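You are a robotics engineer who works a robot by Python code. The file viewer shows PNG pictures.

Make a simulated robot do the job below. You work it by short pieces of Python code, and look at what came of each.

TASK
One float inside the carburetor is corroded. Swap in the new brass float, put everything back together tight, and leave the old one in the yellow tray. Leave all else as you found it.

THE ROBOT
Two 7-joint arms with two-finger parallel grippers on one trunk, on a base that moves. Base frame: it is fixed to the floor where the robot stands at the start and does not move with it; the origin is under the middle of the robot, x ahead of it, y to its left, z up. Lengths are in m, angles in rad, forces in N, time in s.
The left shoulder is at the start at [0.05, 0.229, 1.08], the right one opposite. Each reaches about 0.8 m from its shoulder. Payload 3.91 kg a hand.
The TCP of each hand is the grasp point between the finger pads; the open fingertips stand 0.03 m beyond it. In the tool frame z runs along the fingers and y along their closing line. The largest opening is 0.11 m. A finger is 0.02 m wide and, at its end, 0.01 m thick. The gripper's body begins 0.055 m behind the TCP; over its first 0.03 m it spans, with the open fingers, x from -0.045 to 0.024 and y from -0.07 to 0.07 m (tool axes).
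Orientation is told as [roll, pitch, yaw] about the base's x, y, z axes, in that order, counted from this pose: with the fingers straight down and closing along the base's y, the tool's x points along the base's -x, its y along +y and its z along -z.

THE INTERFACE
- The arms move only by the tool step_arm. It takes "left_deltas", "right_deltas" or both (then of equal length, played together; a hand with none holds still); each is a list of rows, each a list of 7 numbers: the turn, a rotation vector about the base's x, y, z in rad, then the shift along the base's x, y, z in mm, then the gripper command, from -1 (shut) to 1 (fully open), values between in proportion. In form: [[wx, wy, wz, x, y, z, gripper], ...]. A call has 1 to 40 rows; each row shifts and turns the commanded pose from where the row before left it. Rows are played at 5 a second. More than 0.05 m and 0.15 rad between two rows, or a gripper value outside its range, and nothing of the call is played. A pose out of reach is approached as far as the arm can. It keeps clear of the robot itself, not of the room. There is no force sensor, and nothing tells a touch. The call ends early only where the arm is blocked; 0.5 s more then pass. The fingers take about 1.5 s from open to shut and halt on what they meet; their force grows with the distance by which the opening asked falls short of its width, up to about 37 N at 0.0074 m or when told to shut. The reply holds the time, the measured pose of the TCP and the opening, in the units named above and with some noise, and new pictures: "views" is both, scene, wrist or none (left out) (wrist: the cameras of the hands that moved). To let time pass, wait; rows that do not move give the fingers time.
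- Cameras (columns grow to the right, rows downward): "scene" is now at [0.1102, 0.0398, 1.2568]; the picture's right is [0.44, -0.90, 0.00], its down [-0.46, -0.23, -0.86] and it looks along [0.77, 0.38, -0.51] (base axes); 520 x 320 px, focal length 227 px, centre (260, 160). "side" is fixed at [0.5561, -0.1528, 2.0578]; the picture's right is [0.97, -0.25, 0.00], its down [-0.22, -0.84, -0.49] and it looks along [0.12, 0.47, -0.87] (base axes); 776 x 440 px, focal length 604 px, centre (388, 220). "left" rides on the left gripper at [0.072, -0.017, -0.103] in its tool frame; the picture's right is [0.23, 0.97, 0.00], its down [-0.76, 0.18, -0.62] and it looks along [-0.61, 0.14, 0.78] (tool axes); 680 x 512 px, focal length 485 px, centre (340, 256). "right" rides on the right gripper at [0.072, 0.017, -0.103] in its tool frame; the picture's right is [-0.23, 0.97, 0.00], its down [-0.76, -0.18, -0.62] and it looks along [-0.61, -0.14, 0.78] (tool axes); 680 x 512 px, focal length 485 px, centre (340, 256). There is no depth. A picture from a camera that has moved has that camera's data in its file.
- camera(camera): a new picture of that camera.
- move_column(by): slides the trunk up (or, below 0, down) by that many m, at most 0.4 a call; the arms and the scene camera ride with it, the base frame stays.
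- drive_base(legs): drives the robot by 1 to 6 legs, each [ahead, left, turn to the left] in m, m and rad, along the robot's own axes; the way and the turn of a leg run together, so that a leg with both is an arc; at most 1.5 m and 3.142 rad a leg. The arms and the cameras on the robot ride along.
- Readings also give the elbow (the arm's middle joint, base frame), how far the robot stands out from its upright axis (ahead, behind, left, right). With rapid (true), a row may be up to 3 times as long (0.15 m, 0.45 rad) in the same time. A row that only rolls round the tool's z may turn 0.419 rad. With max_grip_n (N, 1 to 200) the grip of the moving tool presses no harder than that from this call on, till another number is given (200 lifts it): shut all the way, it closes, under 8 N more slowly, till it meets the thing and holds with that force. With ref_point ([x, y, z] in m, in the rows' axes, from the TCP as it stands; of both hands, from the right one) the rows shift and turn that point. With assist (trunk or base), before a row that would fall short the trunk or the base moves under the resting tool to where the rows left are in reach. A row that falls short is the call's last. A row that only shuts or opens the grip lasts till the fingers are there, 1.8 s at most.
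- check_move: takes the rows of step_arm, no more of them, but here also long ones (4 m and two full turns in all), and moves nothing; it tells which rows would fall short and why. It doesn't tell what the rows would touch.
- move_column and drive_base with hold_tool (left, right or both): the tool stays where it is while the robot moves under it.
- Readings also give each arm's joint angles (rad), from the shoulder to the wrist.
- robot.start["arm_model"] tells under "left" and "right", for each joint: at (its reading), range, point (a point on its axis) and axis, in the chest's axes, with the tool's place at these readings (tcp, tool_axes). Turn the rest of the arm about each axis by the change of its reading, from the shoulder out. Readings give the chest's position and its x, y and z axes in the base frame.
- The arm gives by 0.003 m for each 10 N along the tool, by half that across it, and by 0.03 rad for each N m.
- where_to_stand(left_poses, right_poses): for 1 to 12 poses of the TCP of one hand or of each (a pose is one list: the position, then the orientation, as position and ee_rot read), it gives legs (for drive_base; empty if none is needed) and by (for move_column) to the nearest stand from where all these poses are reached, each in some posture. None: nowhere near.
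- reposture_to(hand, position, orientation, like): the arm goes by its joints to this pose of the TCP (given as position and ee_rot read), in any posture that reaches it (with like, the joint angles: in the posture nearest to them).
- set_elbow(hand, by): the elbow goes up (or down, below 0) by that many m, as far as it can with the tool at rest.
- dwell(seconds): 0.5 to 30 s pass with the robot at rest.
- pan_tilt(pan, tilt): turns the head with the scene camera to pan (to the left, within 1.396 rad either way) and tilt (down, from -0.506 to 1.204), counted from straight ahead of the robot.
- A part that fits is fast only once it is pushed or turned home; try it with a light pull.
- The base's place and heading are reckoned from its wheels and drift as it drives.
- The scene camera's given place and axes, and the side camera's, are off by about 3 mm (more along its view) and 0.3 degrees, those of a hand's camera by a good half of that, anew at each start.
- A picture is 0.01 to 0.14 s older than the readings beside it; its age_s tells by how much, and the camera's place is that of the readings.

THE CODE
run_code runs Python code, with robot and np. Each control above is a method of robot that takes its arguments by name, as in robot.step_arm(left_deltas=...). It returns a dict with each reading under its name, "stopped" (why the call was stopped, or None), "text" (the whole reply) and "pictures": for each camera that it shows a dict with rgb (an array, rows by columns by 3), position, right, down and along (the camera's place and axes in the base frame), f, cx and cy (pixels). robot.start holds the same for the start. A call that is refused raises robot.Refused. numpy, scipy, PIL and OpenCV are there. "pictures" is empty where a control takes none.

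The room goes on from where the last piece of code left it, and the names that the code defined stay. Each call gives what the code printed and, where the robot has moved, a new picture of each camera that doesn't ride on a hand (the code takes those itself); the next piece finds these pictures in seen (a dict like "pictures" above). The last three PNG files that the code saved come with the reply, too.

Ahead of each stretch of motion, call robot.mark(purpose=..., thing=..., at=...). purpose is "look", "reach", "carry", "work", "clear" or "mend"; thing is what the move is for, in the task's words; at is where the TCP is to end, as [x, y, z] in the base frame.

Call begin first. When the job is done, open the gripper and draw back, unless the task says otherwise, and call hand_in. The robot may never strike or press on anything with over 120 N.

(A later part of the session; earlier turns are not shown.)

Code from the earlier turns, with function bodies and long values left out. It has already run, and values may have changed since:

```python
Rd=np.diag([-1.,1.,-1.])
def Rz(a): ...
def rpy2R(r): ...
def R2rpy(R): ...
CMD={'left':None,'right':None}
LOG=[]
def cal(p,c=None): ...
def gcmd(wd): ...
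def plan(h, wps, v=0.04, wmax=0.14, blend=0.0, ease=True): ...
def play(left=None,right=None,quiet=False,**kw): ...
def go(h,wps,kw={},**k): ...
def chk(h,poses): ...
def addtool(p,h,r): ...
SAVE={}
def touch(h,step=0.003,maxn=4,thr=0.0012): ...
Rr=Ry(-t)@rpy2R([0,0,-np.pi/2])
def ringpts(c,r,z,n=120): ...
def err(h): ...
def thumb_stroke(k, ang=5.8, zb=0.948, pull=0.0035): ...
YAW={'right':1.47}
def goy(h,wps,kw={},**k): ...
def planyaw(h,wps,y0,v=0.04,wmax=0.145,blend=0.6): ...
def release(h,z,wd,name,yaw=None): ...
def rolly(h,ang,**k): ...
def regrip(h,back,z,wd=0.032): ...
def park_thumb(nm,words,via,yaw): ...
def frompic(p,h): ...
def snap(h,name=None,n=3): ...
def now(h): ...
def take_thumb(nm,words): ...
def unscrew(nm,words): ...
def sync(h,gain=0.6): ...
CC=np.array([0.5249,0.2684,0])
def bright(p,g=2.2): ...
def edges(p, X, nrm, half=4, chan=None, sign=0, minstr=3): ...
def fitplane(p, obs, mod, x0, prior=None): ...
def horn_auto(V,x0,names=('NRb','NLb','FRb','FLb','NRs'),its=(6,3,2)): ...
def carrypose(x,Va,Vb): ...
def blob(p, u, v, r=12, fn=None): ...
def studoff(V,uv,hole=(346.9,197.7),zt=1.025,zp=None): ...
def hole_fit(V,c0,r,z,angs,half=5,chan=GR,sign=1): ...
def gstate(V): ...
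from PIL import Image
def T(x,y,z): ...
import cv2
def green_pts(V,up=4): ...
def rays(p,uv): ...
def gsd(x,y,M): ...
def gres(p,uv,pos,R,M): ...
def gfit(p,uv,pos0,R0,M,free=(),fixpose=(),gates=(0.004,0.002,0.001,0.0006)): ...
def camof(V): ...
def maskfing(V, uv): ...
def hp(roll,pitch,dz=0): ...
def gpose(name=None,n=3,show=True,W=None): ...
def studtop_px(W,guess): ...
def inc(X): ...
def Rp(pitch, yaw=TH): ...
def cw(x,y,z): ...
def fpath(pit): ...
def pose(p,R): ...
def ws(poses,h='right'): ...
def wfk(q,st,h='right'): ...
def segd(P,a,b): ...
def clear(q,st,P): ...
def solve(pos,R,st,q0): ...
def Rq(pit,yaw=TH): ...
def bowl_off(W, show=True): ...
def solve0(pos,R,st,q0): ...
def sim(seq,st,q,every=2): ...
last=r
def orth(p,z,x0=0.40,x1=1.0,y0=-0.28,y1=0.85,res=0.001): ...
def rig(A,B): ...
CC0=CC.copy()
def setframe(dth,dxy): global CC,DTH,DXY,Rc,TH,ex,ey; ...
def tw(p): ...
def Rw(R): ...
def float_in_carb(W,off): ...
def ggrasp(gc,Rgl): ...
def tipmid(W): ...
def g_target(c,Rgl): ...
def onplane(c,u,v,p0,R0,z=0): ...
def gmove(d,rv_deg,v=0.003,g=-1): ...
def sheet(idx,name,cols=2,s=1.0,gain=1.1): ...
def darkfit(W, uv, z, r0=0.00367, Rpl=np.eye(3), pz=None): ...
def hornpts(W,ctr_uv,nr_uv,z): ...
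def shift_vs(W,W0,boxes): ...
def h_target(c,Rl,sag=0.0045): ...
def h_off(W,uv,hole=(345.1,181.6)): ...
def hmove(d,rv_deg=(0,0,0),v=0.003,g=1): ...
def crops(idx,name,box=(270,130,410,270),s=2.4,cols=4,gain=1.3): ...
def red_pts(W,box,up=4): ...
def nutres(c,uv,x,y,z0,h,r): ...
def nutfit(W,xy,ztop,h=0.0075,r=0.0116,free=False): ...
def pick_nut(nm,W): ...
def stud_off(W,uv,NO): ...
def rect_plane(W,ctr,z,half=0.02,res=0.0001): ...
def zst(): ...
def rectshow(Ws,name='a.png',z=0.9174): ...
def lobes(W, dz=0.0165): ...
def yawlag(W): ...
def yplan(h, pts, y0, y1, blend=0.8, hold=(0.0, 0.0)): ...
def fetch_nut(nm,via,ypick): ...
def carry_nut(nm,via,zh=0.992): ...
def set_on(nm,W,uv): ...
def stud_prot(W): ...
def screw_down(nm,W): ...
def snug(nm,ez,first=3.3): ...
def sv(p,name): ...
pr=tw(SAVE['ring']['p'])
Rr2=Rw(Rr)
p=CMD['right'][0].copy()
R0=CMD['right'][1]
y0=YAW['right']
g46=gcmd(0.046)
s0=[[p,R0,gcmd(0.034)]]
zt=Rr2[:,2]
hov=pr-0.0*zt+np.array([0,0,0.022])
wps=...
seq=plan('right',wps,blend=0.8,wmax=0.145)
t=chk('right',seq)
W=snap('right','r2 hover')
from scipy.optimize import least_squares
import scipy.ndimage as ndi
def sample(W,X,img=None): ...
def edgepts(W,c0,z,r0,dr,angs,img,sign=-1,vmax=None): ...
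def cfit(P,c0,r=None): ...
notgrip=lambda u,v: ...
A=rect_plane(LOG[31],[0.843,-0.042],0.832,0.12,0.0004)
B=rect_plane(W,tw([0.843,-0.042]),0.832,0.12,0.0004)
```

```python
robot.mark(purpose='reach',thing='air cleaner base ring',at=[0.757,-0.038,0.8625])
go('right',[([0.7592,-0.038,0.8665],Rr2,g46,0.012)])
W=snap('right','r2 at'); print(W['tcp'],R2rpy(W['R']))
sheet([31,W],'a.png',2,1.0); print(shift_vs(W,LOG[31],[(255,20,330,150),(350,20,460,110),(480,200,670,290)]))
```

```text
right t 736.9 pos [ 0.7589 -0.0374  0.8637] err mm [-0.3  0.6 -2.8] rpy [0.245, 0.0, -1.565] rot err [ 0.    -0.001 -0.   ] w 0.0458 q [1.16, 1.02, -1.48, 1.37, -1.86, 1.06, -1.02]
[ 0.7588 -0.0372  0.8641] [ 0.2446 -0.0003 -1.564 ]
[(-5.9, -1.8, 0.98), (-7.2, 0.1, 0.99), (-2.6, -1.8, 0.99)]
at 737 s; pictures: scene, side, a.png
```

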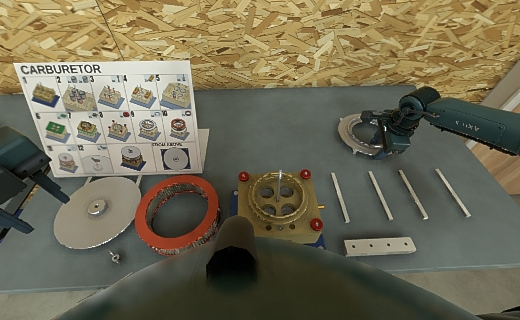

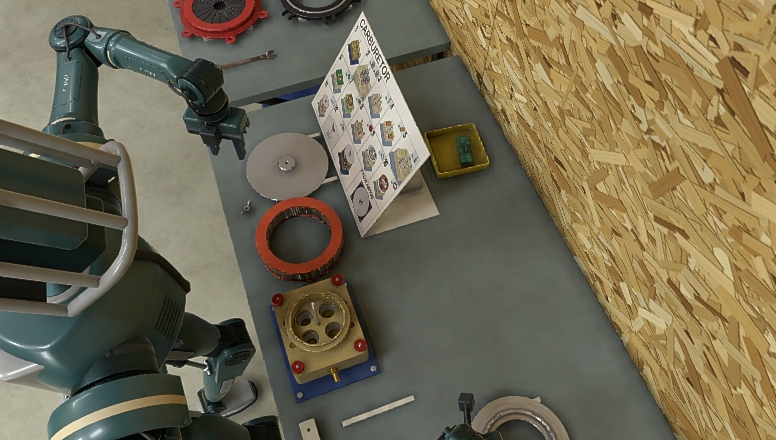

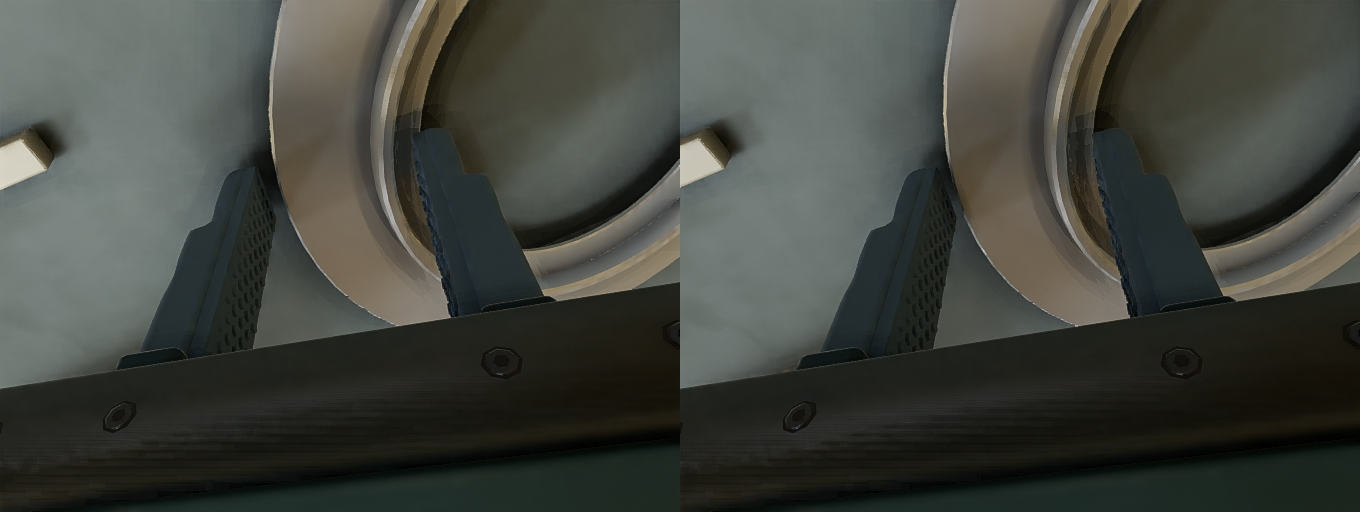

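```python
p=np.array([0.7577,-0.038,0.8643])
play(right=[[p,Rr2,g46],[p,Rr2,-1]])
W=snap('right','r2 grip'); print(W['tcp'],R2rpy(W['R']),W['w'])
sheet([30,W],'a.png',2,1.0); print(shift_vs(W,LOG[30],[(255,20,330,150),(350,20,460,110),(480,200,670,290)]))
```

```text
right t 737.8 pos [ 0.7572 -0.0363  0.8614] err mm [-0.5  1.7 -2.9] rpy [0.245, 0.0, -1.563] rot err [ 0.    -0.001  0.002] w 0.0329 q [1.16, 1.03, -1.48, 1.37, -1.86, 1.06, -1.02]
[ 0.756  -0.037   0.8614] [ 0.2453  0.0008 -1.5625] 0.0329
[(-0.3, -1.4, 0.97), (-0.4, -1.0, 0.99), (-0.1, -0.4, 0.99)]
at 738 s; pictures: scene, side, a.png
```

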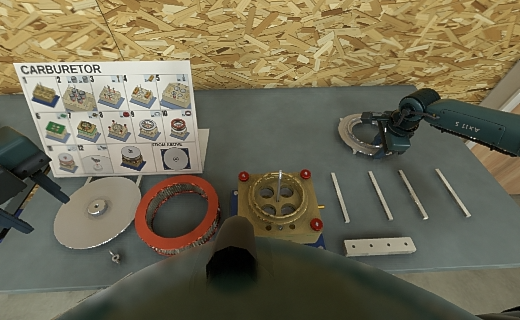

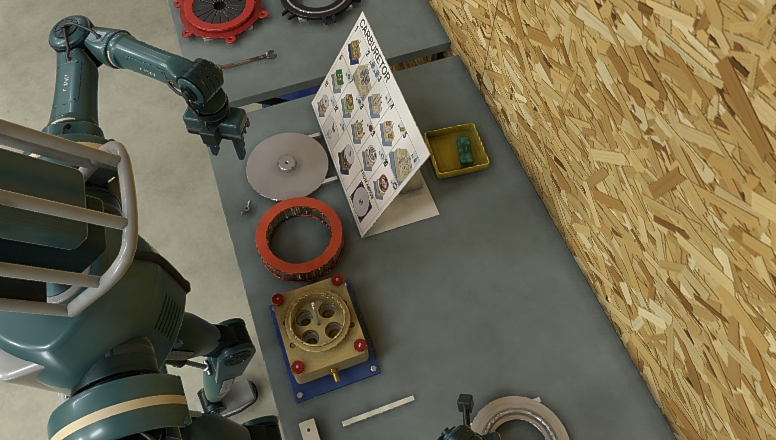

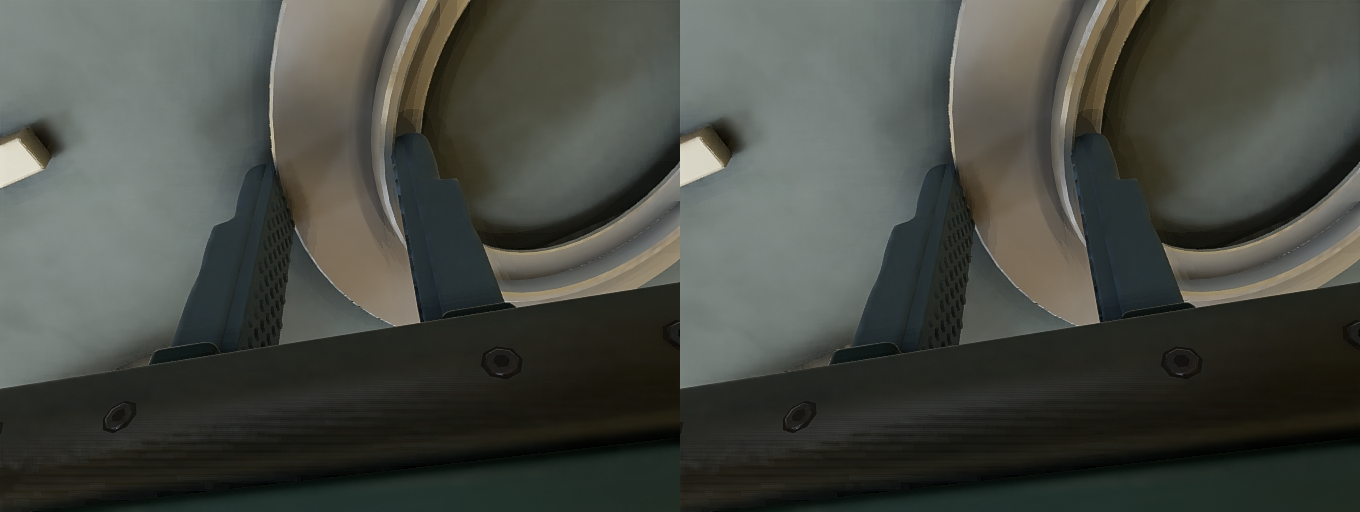

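```python
G0=W
ps=tw([0.4369,0.2683,0.9716]); print(ps)
p=CMD['right'][0].copy()
wps=[(p+[0,0,0.035],Rr2,-1,0.018),
     ([0.66,0.05,1.02],Rr2,-1,0.04),
     ([0.55,0.145,1.095],Rr2,-1,0.04),
     ([ps[0],ps[1],1.095],Rr2,-1,0.035),
     ([ps[0],ps[1],1.0],Rr2,-1,0.02)]
seq=plan('right',wps,blend=0.8); print(len(seq),chk('right',seq))
# ring clearance from the stud
for s in seq:
    c=s[0]+[0.088,0,0]; d=np.hypot(*(c[:2]-CC[:2]))
    if d<0.2: print(np.round(s[0],3),'centre dist',round(d,3),'bottom',round(s[0][2]-0.045,3))
```

```text
[0.437  0.2703 0.9716]
22 every row is in reach
[0.563 0.134 1.086] centre dist 0.186 bottom 1.041
[0.538 0.159 1.094] centre dist 0.151 bottom 1.049
[0.515 0.184 1.095] centre dist 0.117 bottom 1.05
[0.492 0.209 1.095] centre dist 0.082 bottom 1.05
[0.469 0.235 1.095] centre dist 0.048 bottom 1.05
[0.448 0.258 1.094] centre dist 0.016 bottom 1.049
[0.438 0.27  1.083] centre dist 0.001 bottom 1.038
[0.437 0.27  1.063] centre dist 0.001 bottom 1.018
[0.437 0.27  1.044] centre dist 0.001 bottom 0.999
[0.437 0.27  1.024] centre dist 0.001 bottom 0.979
[0.437 0.27  1.006] centre dist 0.001 bottom 0.961
[0.437 0.27  1.   ] centre dist 0.001 bottom 0.955
at 738 s; pictures: scene, side
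```

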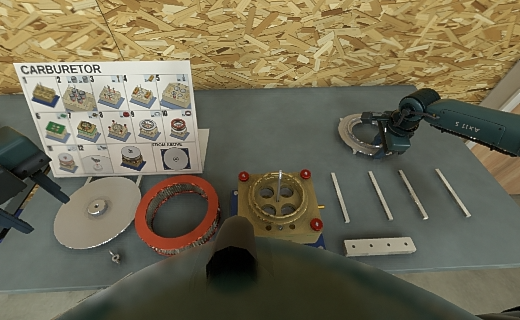

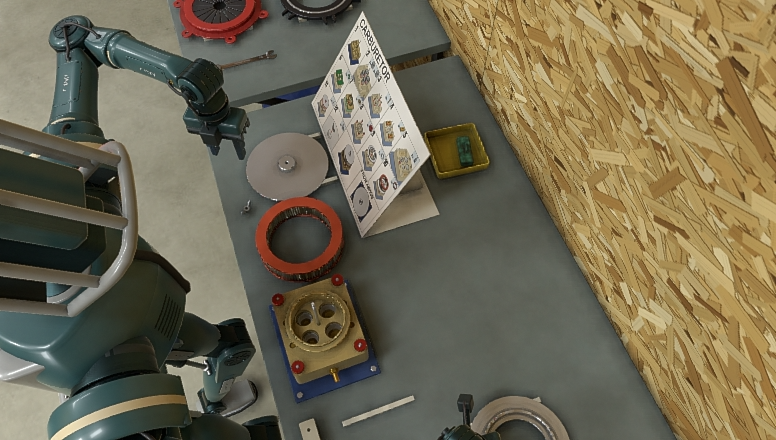

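```python
robot.mark(purpose='carry',thing='air cleaner base ring',at=list(map(float,ps)))
play(right=seq)
W=snap('right','r2 over'); print(W['tcp'],R2rpy(W['R']),W['w'],LOG[29]['tcp'])
sheet([29,W],'a.png',2,1.0); print(shift_vs(W,G0,[(285,20,330,150),(350,20,420,110),(560,230,670,290)]))
```

```text
right t 742.6 pos [0.437  0.2728 0.9946] err mm [-0.   2.5 -5.4] rpy [0.238, 0.001, -1.563] rot err [0.001 0.006 0.002] w 0.0328 q [1.61, 0.35, -1.7, 2.44, -1.82, 1.62, 0.66]
[0.4364 0.2737 0.9958] [ 0.2408 -0.0001 -1.5658] 0.0328 [0.4368 0.267  0.9977]
[None, (4.0, -8.5, 0.89), (0.3, 0.4, 0.86)]
at 743 s; pictures: scene, side, a.png
```

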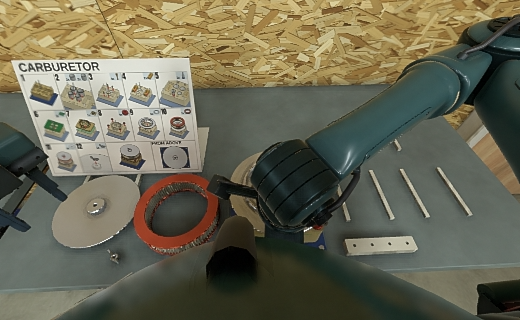

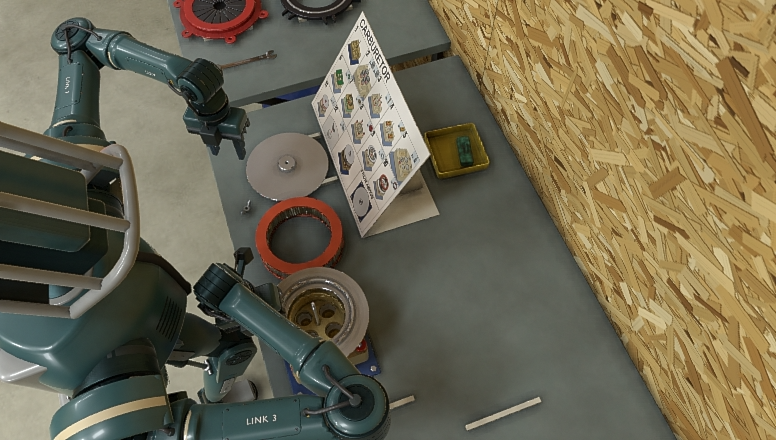

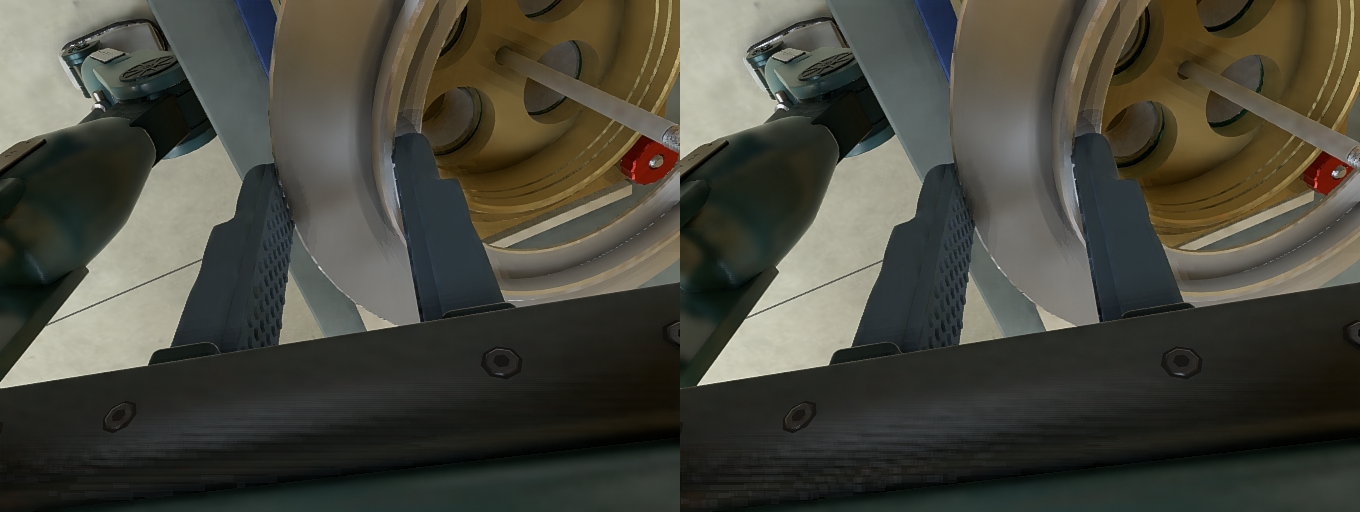

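```python
def align(Wa,ca,Wb,cb,z,half,mask_fn=None,res=0.0002):
    A=rect_plane(Wa,ca,z,half,res);B=rect_plane(Wb,cb,z,half,res)
    a=cv2.cvtColor(A,cv2.COLOR_RGB2GRAY);b=cv2.cvtColor(B,cv2.COLOR_RGB2GRAY)
    hp=lambda x:cv2.GaussianBlur(x,(0,0),1.5)-cv2.GaussianBlur(x,(0,0),10)
    M=np.eye(2,3,dtype=np.float32)
    cc,M=cv2.findTransformECC(hp(a),hp(b),M,cv2.MOTION_TRANSLATION,(3,200,1e-6),None,3)
    return np.array(cb[:2])+M[:,2]*res, cc, A,B
ims=[]
for ref in (28,29):
    c,cc,A,B=align(LOG[ref],CC0+[-0.004,-0.012,0],W,tw(CC0+[-0.004,-0.012,0]),0.9175,0.018)
    print(ref,c-tw(CC0+[-0.004,-0.012,0])[:2],cc); ims+= [A,B]
Image.fromarray(np.clip(np.hstack(ims)[::-1]*1.4,0,255).astype(np.uint8)).resize((1440,360)).save('a.png')
for V in (LOG[28],LOG[29],G0,W):
    z=V['tcp'][2]-0.0294
    c0=V['tcp'][:2]+[0.089,0]
    # inner edge and outer edge in tool frame
    print(V['name'],V['tcp'])
sheet([28,W],'b.png',2,1.0)
```

```text
28 [-0.0011 -0.0002] 0.6919185052968689
29 [-0.0006 -0.0002] 0.8305375824925889
ring gripped [0.4374 0.2682 0.9729]
ring lifted [0.4368 0.267  0.9977]
r2 grip [ 0.756  -0.037   0.8614]
r2 over [0.4364 0.2737 0.9958]
at 743 s; pictures: a.png, b.png
```

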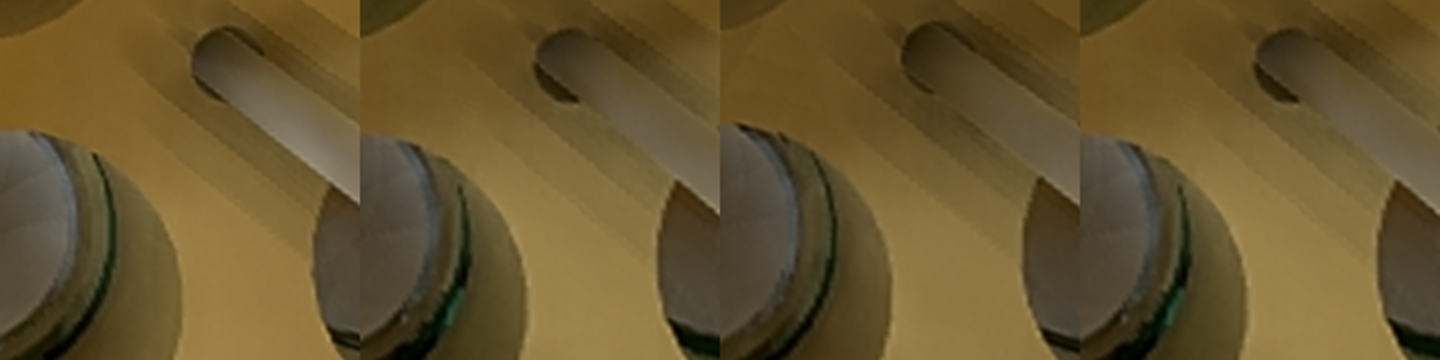

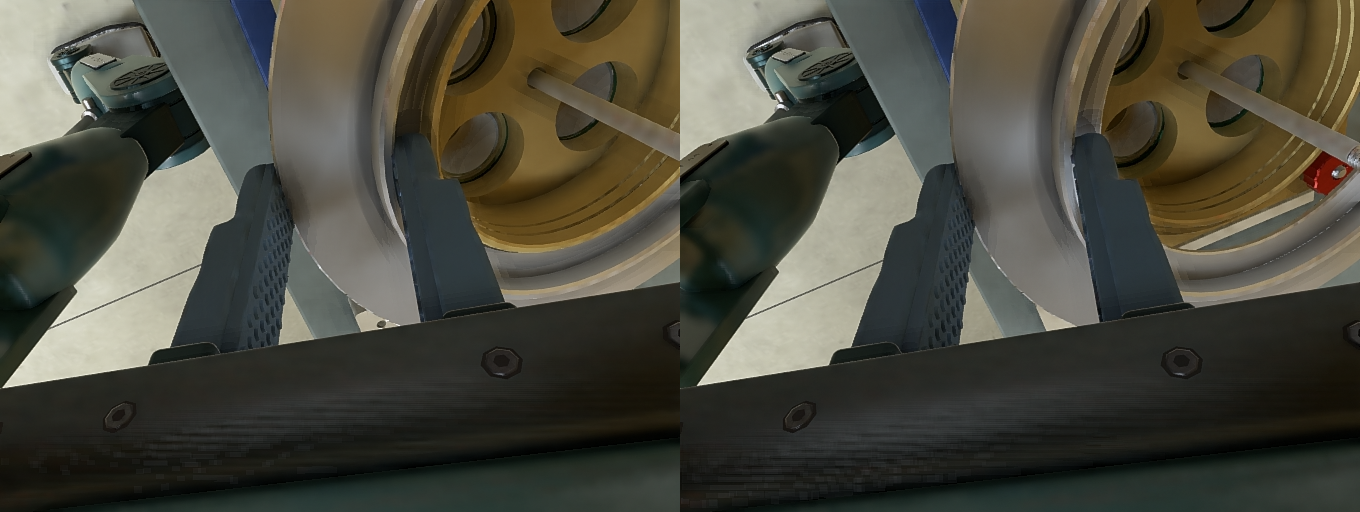

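```python
Rr3=Rw(rpy2R([0.251,0,-1.5708]))
go('right',[([0.437,0.2678,0.9865],Rr3,-1,0.008)])
W=snap('right','r2 low'); print(W['tcp'],R2rpy(W['R']),W['w'])
c,cc,A,B=align(LOG[28],CC0+[-0.004,-0.012,0],W,tw(CC0+[-0.004,-0.012,0]),0.9175,0.018); print(c-tw(CC0+[-0.004,-0.012,0])[:2],cc)
sheet([28,W],'a.png',2,1.0)
```

```text
right t 743.7 pos [0.4363 0.2686 0.9823] err mm [-0.7  0.8 -4.2] rpy [0.253, 0.002, -1.564] rot err [ 0.002 -0.002  0.001] w 0.0328 q [1.59, 0.35, -1.74, 2.45, -1.88, 1.61, 0.68]
[0.4365 0.2685 0.9834] [ 0.2541  0.0011 -1.564 ] 0.0328
[-0.001  -0.0011] 0.7409705119592973
at 744 s; pictures: scene, side, a.png
```

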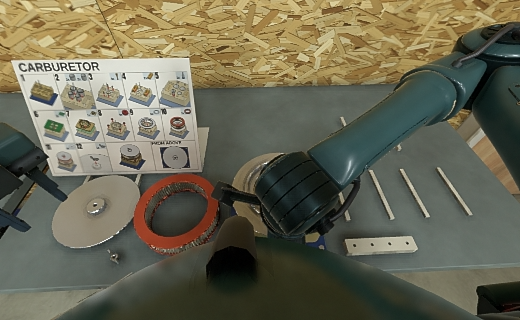

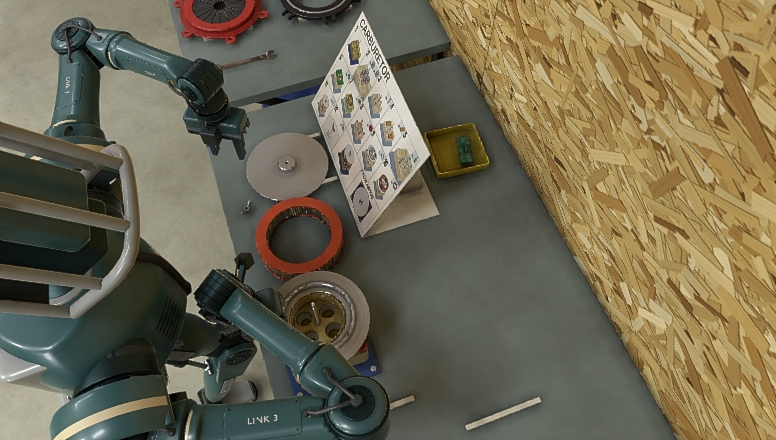

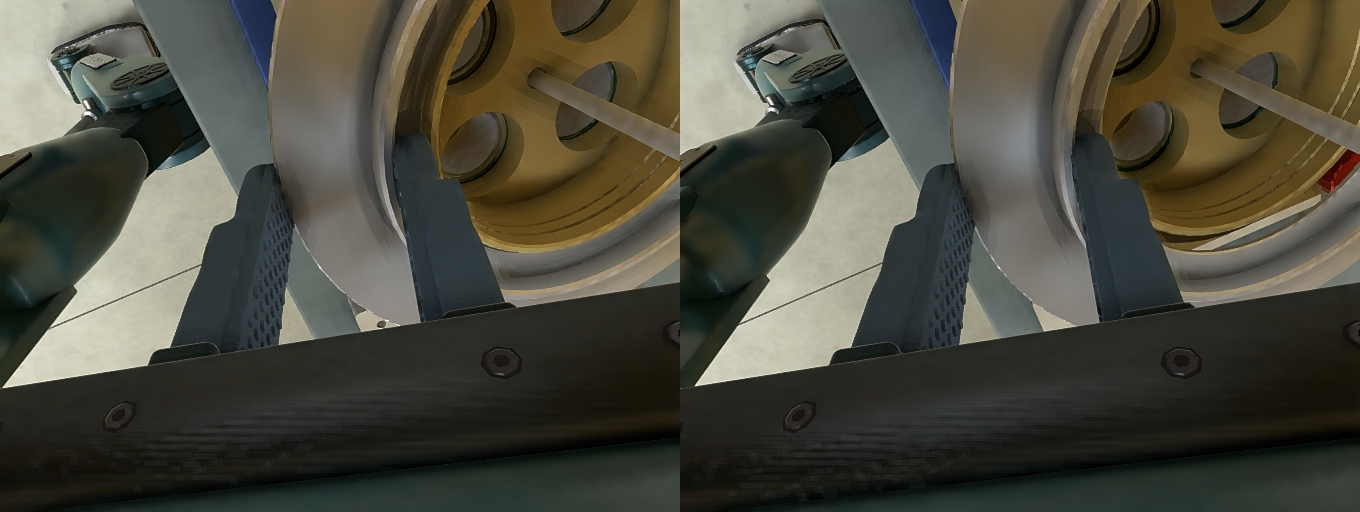

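```python
go('right',[([0.437,0.2688,0.9825],Rr3,-1,0.004),([0.437,0.2688,0.9752],Rr3,-1,0.003)])
W=snap('right','r2 seat'); print(W['tcp'],R2rpy(W['R']),W['w'])
print(shift_vs(W,LOG[28],[(285,20,330,150),(350,20,420,110),(560,230,670,290),(510,50,640,150)]))
sheet([28,W],'a.png',2,1.0)
```

```text
right t 744.9 pos [0.4354 0.2716 0.9741] err mm [-1.6  2.8 -1.1] rpy [0.251, 0.003, -1.558] rot err [0.003 0.    0.007] w 0.0328 q [1.57, 0.34, -1.76, 2.44, -1.92, 1.61, 0.68]
[0.4353 0.2706 0.9728] [ 0.2529  0.0012 -1.5606] 0.0328
[(-1.0, -2.7, 0.86), (0.1, 4.5, 0.97), (3.4, -0.2, 0.96), (-0.5, -0.8, 0.93)]
at 745 s; pictures: scene, side, a.png
```

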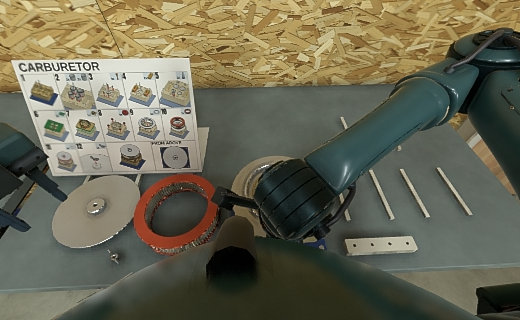

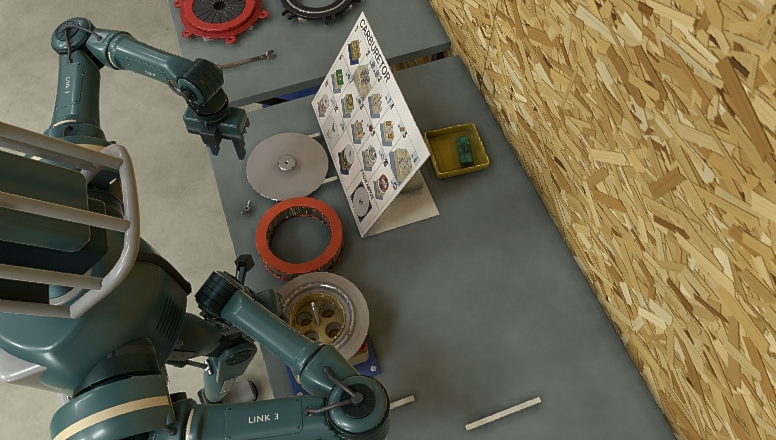

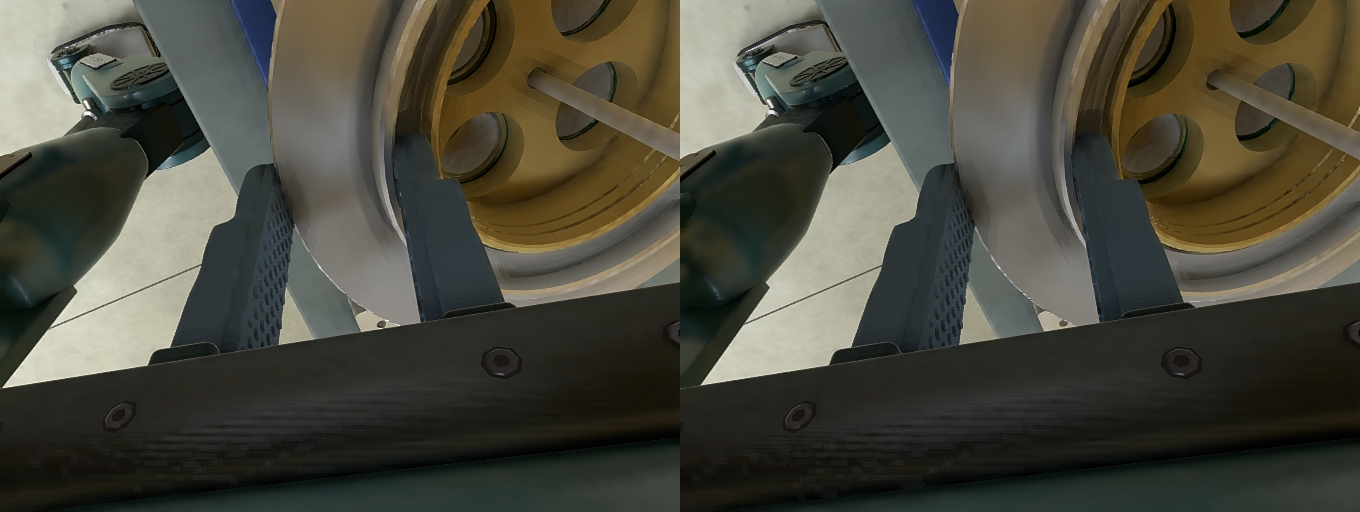

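```python
sheet([22,23,24,25],'a.png',2,1.0)
for i in range(17,26): print(i,LOG[i]['name'],LOG[i]['tcp'],R2rpy(LOG[i]['R']),LOG[i]['w'],LOG[i].get('q'))
for k in ('filter','filter_on','lid','lid_on','wing'):
    s=SAVE[k]; print(k,{kk:(np.round(v,4) if kk=='p' else (np.round(R2rpy(v),4) if kk=='R' else ((np.round(v[0],4),np.round(R2rpy(v[1]),4)) if kk=='m' else v))) for kk,v in s.items() if kk!='pic'})
print(CMD['left'][0],R2rpy(CMD['left'][1]),CMD['left'][2])
```

```text
17 lid open [0.5254 0.2689 1.0297] [-0.0022  0.0001 -2.0833] 0.0597 [1.613, 0.136, -1.555, 1.798, -1.524, 1.583, 2.634]
18 lid gripped [0.5271 0.267  1.028 ] [-0.0009  0.0013 -2.0828] 0.0389 [1.614, 0.129, -1.557, 1.791, -1.524, 1.583, 2.635]
19 lid lifted [0.5278 0.2663 1.0828] [-0.0005  0.0007 -2.0818] 0.0389 [1.702, 0.12, -1.468, 1.758, -1.421, 1.665, 2.625]
20 lid down [0.53   0.7133 0.8652] [-0.0026  0.0014 -2.0819] 0.0389 [1.21, 1.299, -1.623, 1.813, -1.772, 1.21, 1.529]
21 lid released [0.5282 0.7131 0.865 ] [-0.0001  0.0045 -2.0824] 0.0597 [1.208, 1.302, -1.623, 1.819, -1.775, 1.21, 1.531]
22 filter above [0.4531 0.3071 1.0456] [-0.0063  0.0046 -2.0809] 0.0462 [1.625, 0.244, -1.499, 2.121, -1.477, 1.621, 2.855]
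23 filter gripped [0.4536 0.3107 0.996 ] [-0.0037  0.0022 -2.0835] 0.0241 [1.543, 0.26, -1.599, 2.136, -1.609, 1.557, 2.848]
24 filter lifted [0.4551 0.3108 1.0966] [-0.0022 -0.0022 -2.0806] 0.0237 [1.709, 0.257, -1.389, 2.094, -1.346, 1.689, 2.836]
25 filter released [0.4504 0.5422 0.8713] [ 0.0005 -0.002  -2.082 ] 0.0459 [1.176, 1.122, -1.67, 2.313, -2.012, 1.36, 2.222]
filter {'p': array([0.448 , 0.5415, 0.8716]), 'R': array([ 0.    ,  0.    , -2.0832]), 'm': (array([0.4507, 0.5427, 0.871 ]), array([ 0.   ,  0.   , -2.082]))}
filter_on {'p': array([0.4536, 0.3099, 0.998 ]), 'R': array([ 0.    ,  0.    , -2.0832]), 'm': (array([0.4528, 0.3096, 0.9962]), array([-0.003,  0.002, -2.084]))}
lid {'p': array([0.527 , 0.712 , 0.8655]), 'R': array([ 0.    ,  0.    , -2.0832]), 'm': (array([0.5287, 0.7126, 0.8649]), array([-0.003,  0.005, -2.081]))}
lid_on {'p': array([0.5252, 0.2661, 1.0285]), 'R': array([ 0.    ,  0.    , -2.0832]), 'm': (array([0.5261, 0.2675, 1.0295]), array([-0.002,  0.001, -2.083]))}
wing {'p': array([0.415 , 0.62  , 0.8505]), 'R': array([ 0.    ,  0.    , -1.8068])}
[0.4208 0.6362 1.0581] [-0.001 -0.003 -2.023] -0.1636363636363637
at 745 s; pictures: a.png
```

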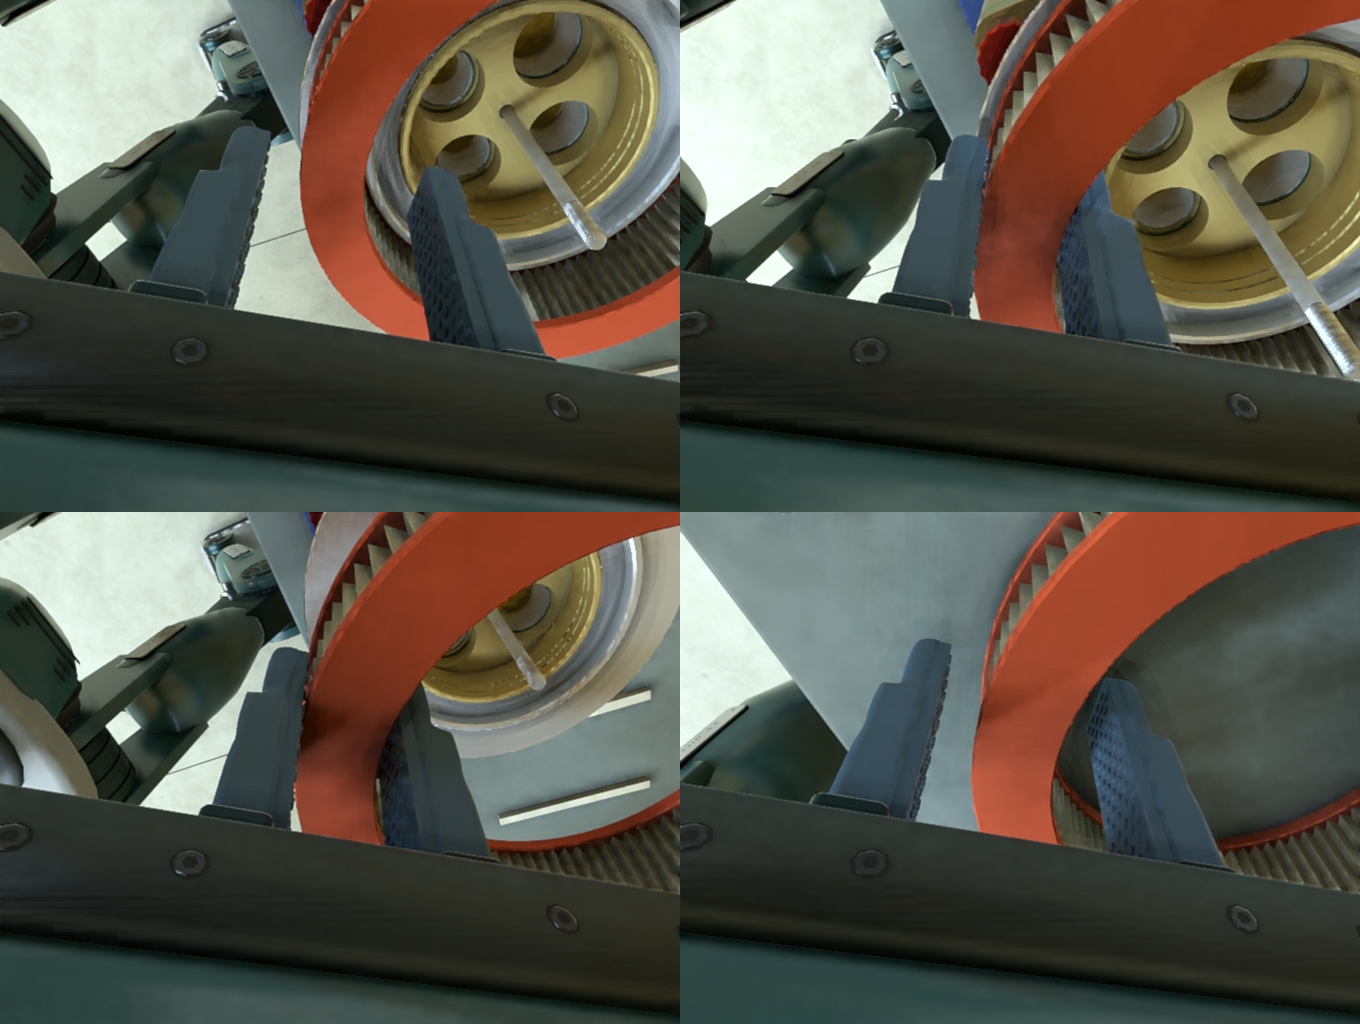

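```python
p=CMD['right'][0].copy()
robot.mark(purpose='clear',thing='air cleaner base ring',at=[0.50,-0.03,1.08])
play(right=[[p,Rr3,gcmd(0.041)]],quiet=True)
V=snap('right','r2 released'); sv(V,'a.png')
zt=Rr3[:,2]
sr=plan('right',[(p-0.035*zt,Rr3,gcmd(0.044),0.02),([0.425,0.235,1.07],Rz(-1.565)@Rd,gcmd(0.06),0.035),([0.50,-0.03,1.08],Rz(-1.3)@Rd,1.0,0.04)],blend=0.8)
print(len(sr),chk('right',sr))
Rf=Rw(SAVE['filter']['R']); pf=tw([0.4504,0.5422,0.8713]); print(pf,R2rpy(Rf))
sl=plan('left',[([pf[0]-0.002,pf[1]+0.004,0.95],Rf,g46,0.03),([pf[0]-0.002,pf[1]-0.001,0.912],Rf,g46,0.02)],blend=0.8)
print(len(sl),chk('left',sl))
sl=[list(CMD['left'])]*(len(sr)-len(sl))+sl
robot.mark(purpose='reach',thing='air filter',at=list(map(float,pf)))
play(left=sl,right=sr); YAW['right']=-1.3; YAW['left']=4.2+DTH
W=snap('left','f2 hover'); print(W['tcp'],R2rpy(W['R'])); sheet([25,W],'b.png',2,1.0)
```

```text
13 right hand would fall short: row 7, 8, 9 (row 7: joint 4 at its end (1 is at the shoulder); short by 0.024 m and 0.017 rad; another posture of the arm reaches the last pose; with assist the robot looks for a place from which the rows are in reach)
[0.4489 0.5442 0.8713] [ 0.      0.     -2.0772]
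9 every row is in reach
!! clock: 747.4
left_position: [0.4284, 0.6014, 1.011]
left_ee_rot: [0.0, -0.003, -2.046]
left_width: 0.0459
left_joint angles: [1.274, 1.328, -1.25, 2.412, -1.592, 1.646, 2.021]
left_elbow: [0.2337, 0.8281, 1.1794]
right_position: [0.4464, 0.1728, 1.0699]
right_ee_rot: [-0.003, -0.002, -1.502]
right_width: 0.0748
right_joint angles: [1.649, 0.871, -1.372, 2.513, -1.328, 1.681, 0.166]
right_elbow: [0.4951, -0.1208, 1.2197]
right hand out of reach, approached as far as the arm can: row 7 (row 7: joint 4 at its end (1 is at the shoulder); short by 0.013 m and 0.017 rad)
left joints allow a turn about the tool's z of: [4.887, -0.873]
right joints allow a turn about the tool's z of: [2.967, -3.142]
trunk travel left (down, up): [-0.42, 0.083]
robot x, y, heading: [0.1717, 0.2887, 0.139]
stands out: [0.361, 0.295, 0.589, 0.516]
chest position: [0.1705, 0.2894, 1.2004]
chest axes: [[0.9894, 0.1451, -0.0001], [-0.1451, 0.9894, -0.0005], [0.0, 0.0005, 1.0]]
head pan, tilt: [-0.099, 0.878]
Traceback (most recent call last):
  File "code218", line 13, in <module>
    play(left=sl,right=sr); YAW['right']=-1.3; YAW['left']=4.2+DTH
    ~~~~^^^^^^^^^^^^^^^^^^
  File "code13", line 58, in play
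    print('!!',r['text']);raise RuntimeError('stopped')
                          ^^^^^^^^^^^^^^^^^^^^^^^^^^^^^
RuntimeError: stopped
at 747 s; pictures: scene, side, a.png
```

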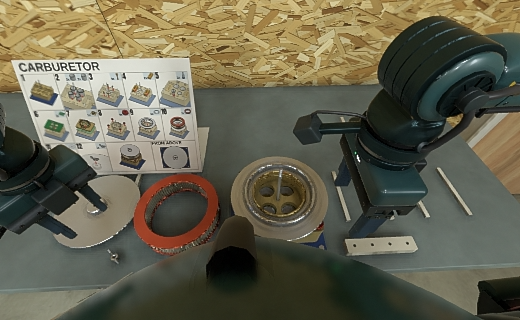

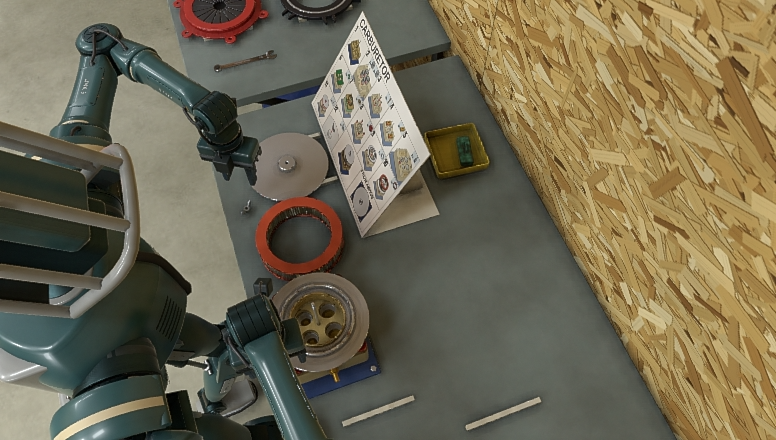

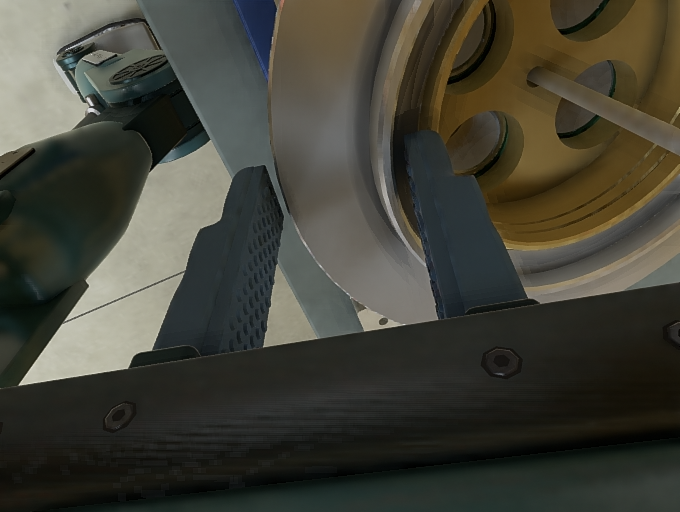

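```python
CMD['right']=[np.array(last['right_position']),Rz(-1.5)@Rd,gcmd(0.075)]
CMD['left']=[np.array(last['left_position']),Rz(-2.046)@Rd,g46]
sr=plan('right',[([0.51,0.09,1.075],Rz(-1.45)@Rd,0.7,0.035),([0.56,-0.06,1.08],Rz(-1.4)@Rd,1.0,0.04)],blend=0.8)
sl=plan('left',[([pf[0]-0.003,pf[1]+0.004,0.95],Rf,g46,0.025),([pf[0]-0.002,pf[1]-0.001,0.912],Rf,g46,0.02)],blend=0.8)
a,b=chk('right',sr),chk('left',sl); print(len(sr),a,len(sl),b)
assert a.startswith('every') and b.startswith('every')
robot.mark(purpose='reach',thing='air filter',at=list(map(float,pf)))
play(left=sl,right=sr); YAW['right']=-1.4; YAW['left']=4.2+DTH
W=snap('left','f2 hover'); print(W['tcp'],R2rpy(W['R'])); sheet([25,W],'b.png',2,1.0)
```

```text
9 every row is in reach 7 every row is in reach
left t 749.5 pos [0.4483 0.543  0.9142] err mm [ 1.4 -0.2  2.2] rpy [0.006, 0.003, -2.073] rot err [-0.    -0.007  0.004] w 0.0459 q [1.07, 1.06, -1.42, 2.33, -1.95, 1.52, 2.17]
right t 749.5 pos [ 0.5612 -0.0616  1.0811] err mm [ 1.2 -1.6  1.1] rpy [-0.005, -0.004, -1.397] rot err [-0.005  0.004  0.003] w 0.1085 q [1.52, 1.55, -1.28, 2.09, -1.45, 1.79, -1.05]
[0.4486 0.5429 0.9141] [ 0.0027  0.0006 -2.0739]
at 750 s; pictures: scene, side, b.png
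```

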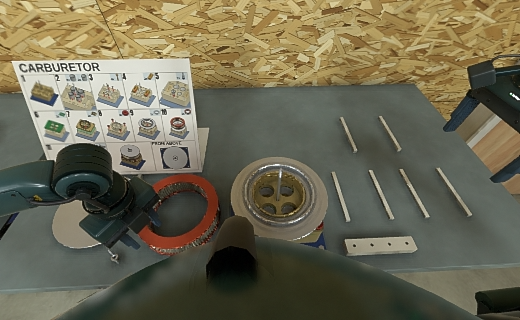

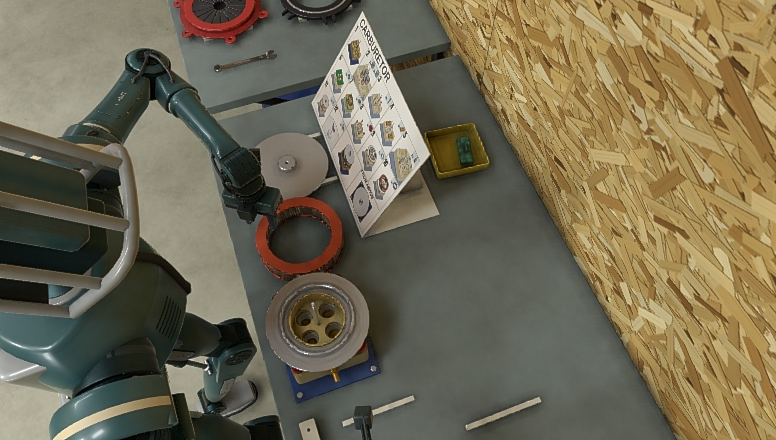

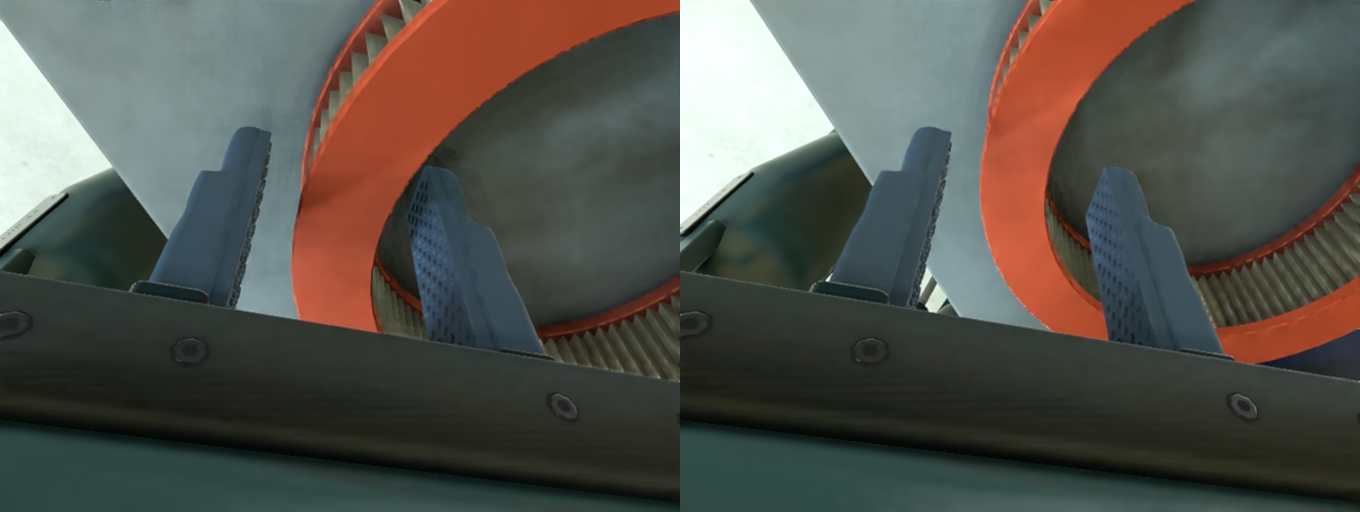

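```python
notgripL=lambda u,v: v<268+0.158*u
def ffit(V,c0,z,show=True):
    a=V['rgb'].astype(np.float32); img=(a[...,0]-a[...,1])/(a[...,0]+a[...,1]+20)
    angs=np.linspace(0,2*np.pi,300)
    Pi=edgepts(V,c0,z,0.072,0.007,angs,img,sign=1,vmax=notgripL); Pi=Pi[Pi[:,2]>0.012]
    Po=edgepts(V,c0,z,0.096,0.007,angs,img,sign=-1,vmax=notgripL); Po=Po[Po[:,2]>0.012]
    return Pi,Po
for V,c0,z in ((LOG[25],np.array([0.5227,0.501]),0.8685),(W,tw([0.5227,0.501]),0.8685),(LOG[22],CC0,0.9935),(LOG[23],CC0,0.9935),(LOG[24],CC0,1.094)):
    Pi,Po=ffit(V,c0,z); fi=cfit(Pi,c0); fo=cfit(Po,c0)
    print(V['name'],V['tcp'],'inner',fi,'outer',fo)
```

```text
filter released [0.4504 0.5422 0.8713] inner (array([0.5221, 0.5028, 0.0712]), np.float64(0.00010187756777503554), 67) outer (array([0.52  , 0.5066, 0.0914]), np.float64(0.00040440847735818963), 43)
f2 hover [0.4486 0.5429 0.9141] inner (array([0.5184, 0.5063, 0.0683]), np.float64(0.0002605542547160222), 101) outer (array([0.5235, 0.5069, 0.0976]), np.float64(0.0005896758406020025), 75)
filter above [0.4531 0.3071 1.0456] inner (array([0.522 , 0.2702, 0.0688]), np.float64(0.00018850393514113772), 131) outer (array([0.5255, 0.2688, 0.0962]), np.float64(0.0001909774595012445), 84)
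filter gripped [0.4536 0.3107 0.996 ] inner (array([0.5245, 0.271 , 0.0703]), np.float64(7.606823286809838e-05), 67) outer (array([0.5284, 0.2705, 0.097 ]), np.float64(0.00018248747470826776), 43)
filter lifted [0.4551 0.3108 1.0966] inner (array([0.5273, 0.2719, 0.0708]), np.float64(0.00012795239038463496), 68) outer (array([0.5323, 0.2734, 0.0982]), np.float64(0.0010844402677434167), 43)
at 750 s; pictures: none, as the robot has not moved
```

```python
def overlay(V,circles,name=None,s=1.0):
    im=np.clip(V['rgb'],0,255).astype(np.uint8).copy()
    for (c,z,r,col) in circles:
        t=np.linspace(0,2*np.pi,120); X=np.c_[c[0]+r*np.cos(t),c[1]+r*np.sin(t),np.full_like(t,z)]
        _,ok,u,v=sample(V,X)
        for a,b in zip(u[ok],v[ok]): cv2.circle(im,(int(round(a)),int(round(b))),1,col,-1)
    return im
ims=[]
for V,c0,z in ((LOG[25],np.array([0.5227,0.501]),0.8685),(W,tw([0.5227,0.501]),0.8685),(LOG[22],CC0,0.9935),(LOG[23],CC0,0.9935)):
    Pi,Po=ffit(V,c0,z); fi=cfit(Pi,c0,0.0705)
    print(V['name'],V['tcp'],'inner',fi, 'tool', V['R'].T@np.r_[fi[0]-V['tcp'][:2],0])
    ims.append(overlay(V,[(fi[0],z,0.0705,(0,255,0)),(fi[0],z,0.0935,(0,255,255))]))
Image.fromarray(np.vstack([np.hstack(ims[:2]),np.hstack(ims[2:])])).save('a.png')
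```

```text
filter released [0.4504 0.5422 0.8713] inner (array([0.5216, 0.5033]), np.float64(0.00010786337773682764), 67) tool [0.0009 0.0811 0.    ]
f2 hover [0.4486 0.5429 0.9141] inner (array([0.5207, 0.5055]), np.float64(0.0003107060082833957), 101) tool [0.002  0.0812 0.0002]
filter above [0.4531 0.3071 1.0456] inner (array([0.5237, 0.2714]), np.float64(0.0009882930878060692), 131) tool [ 0.0033  0.0791 -0.0005]
filter gripped [0.4536 0.3107 0.996 ] inner (array([0.5246, 0.2709]), np.float64(7.01048554676148e-05), 67) tool [ 0.0001  0.0815 -0.0003]
at 750 s; pictures: a.png
```

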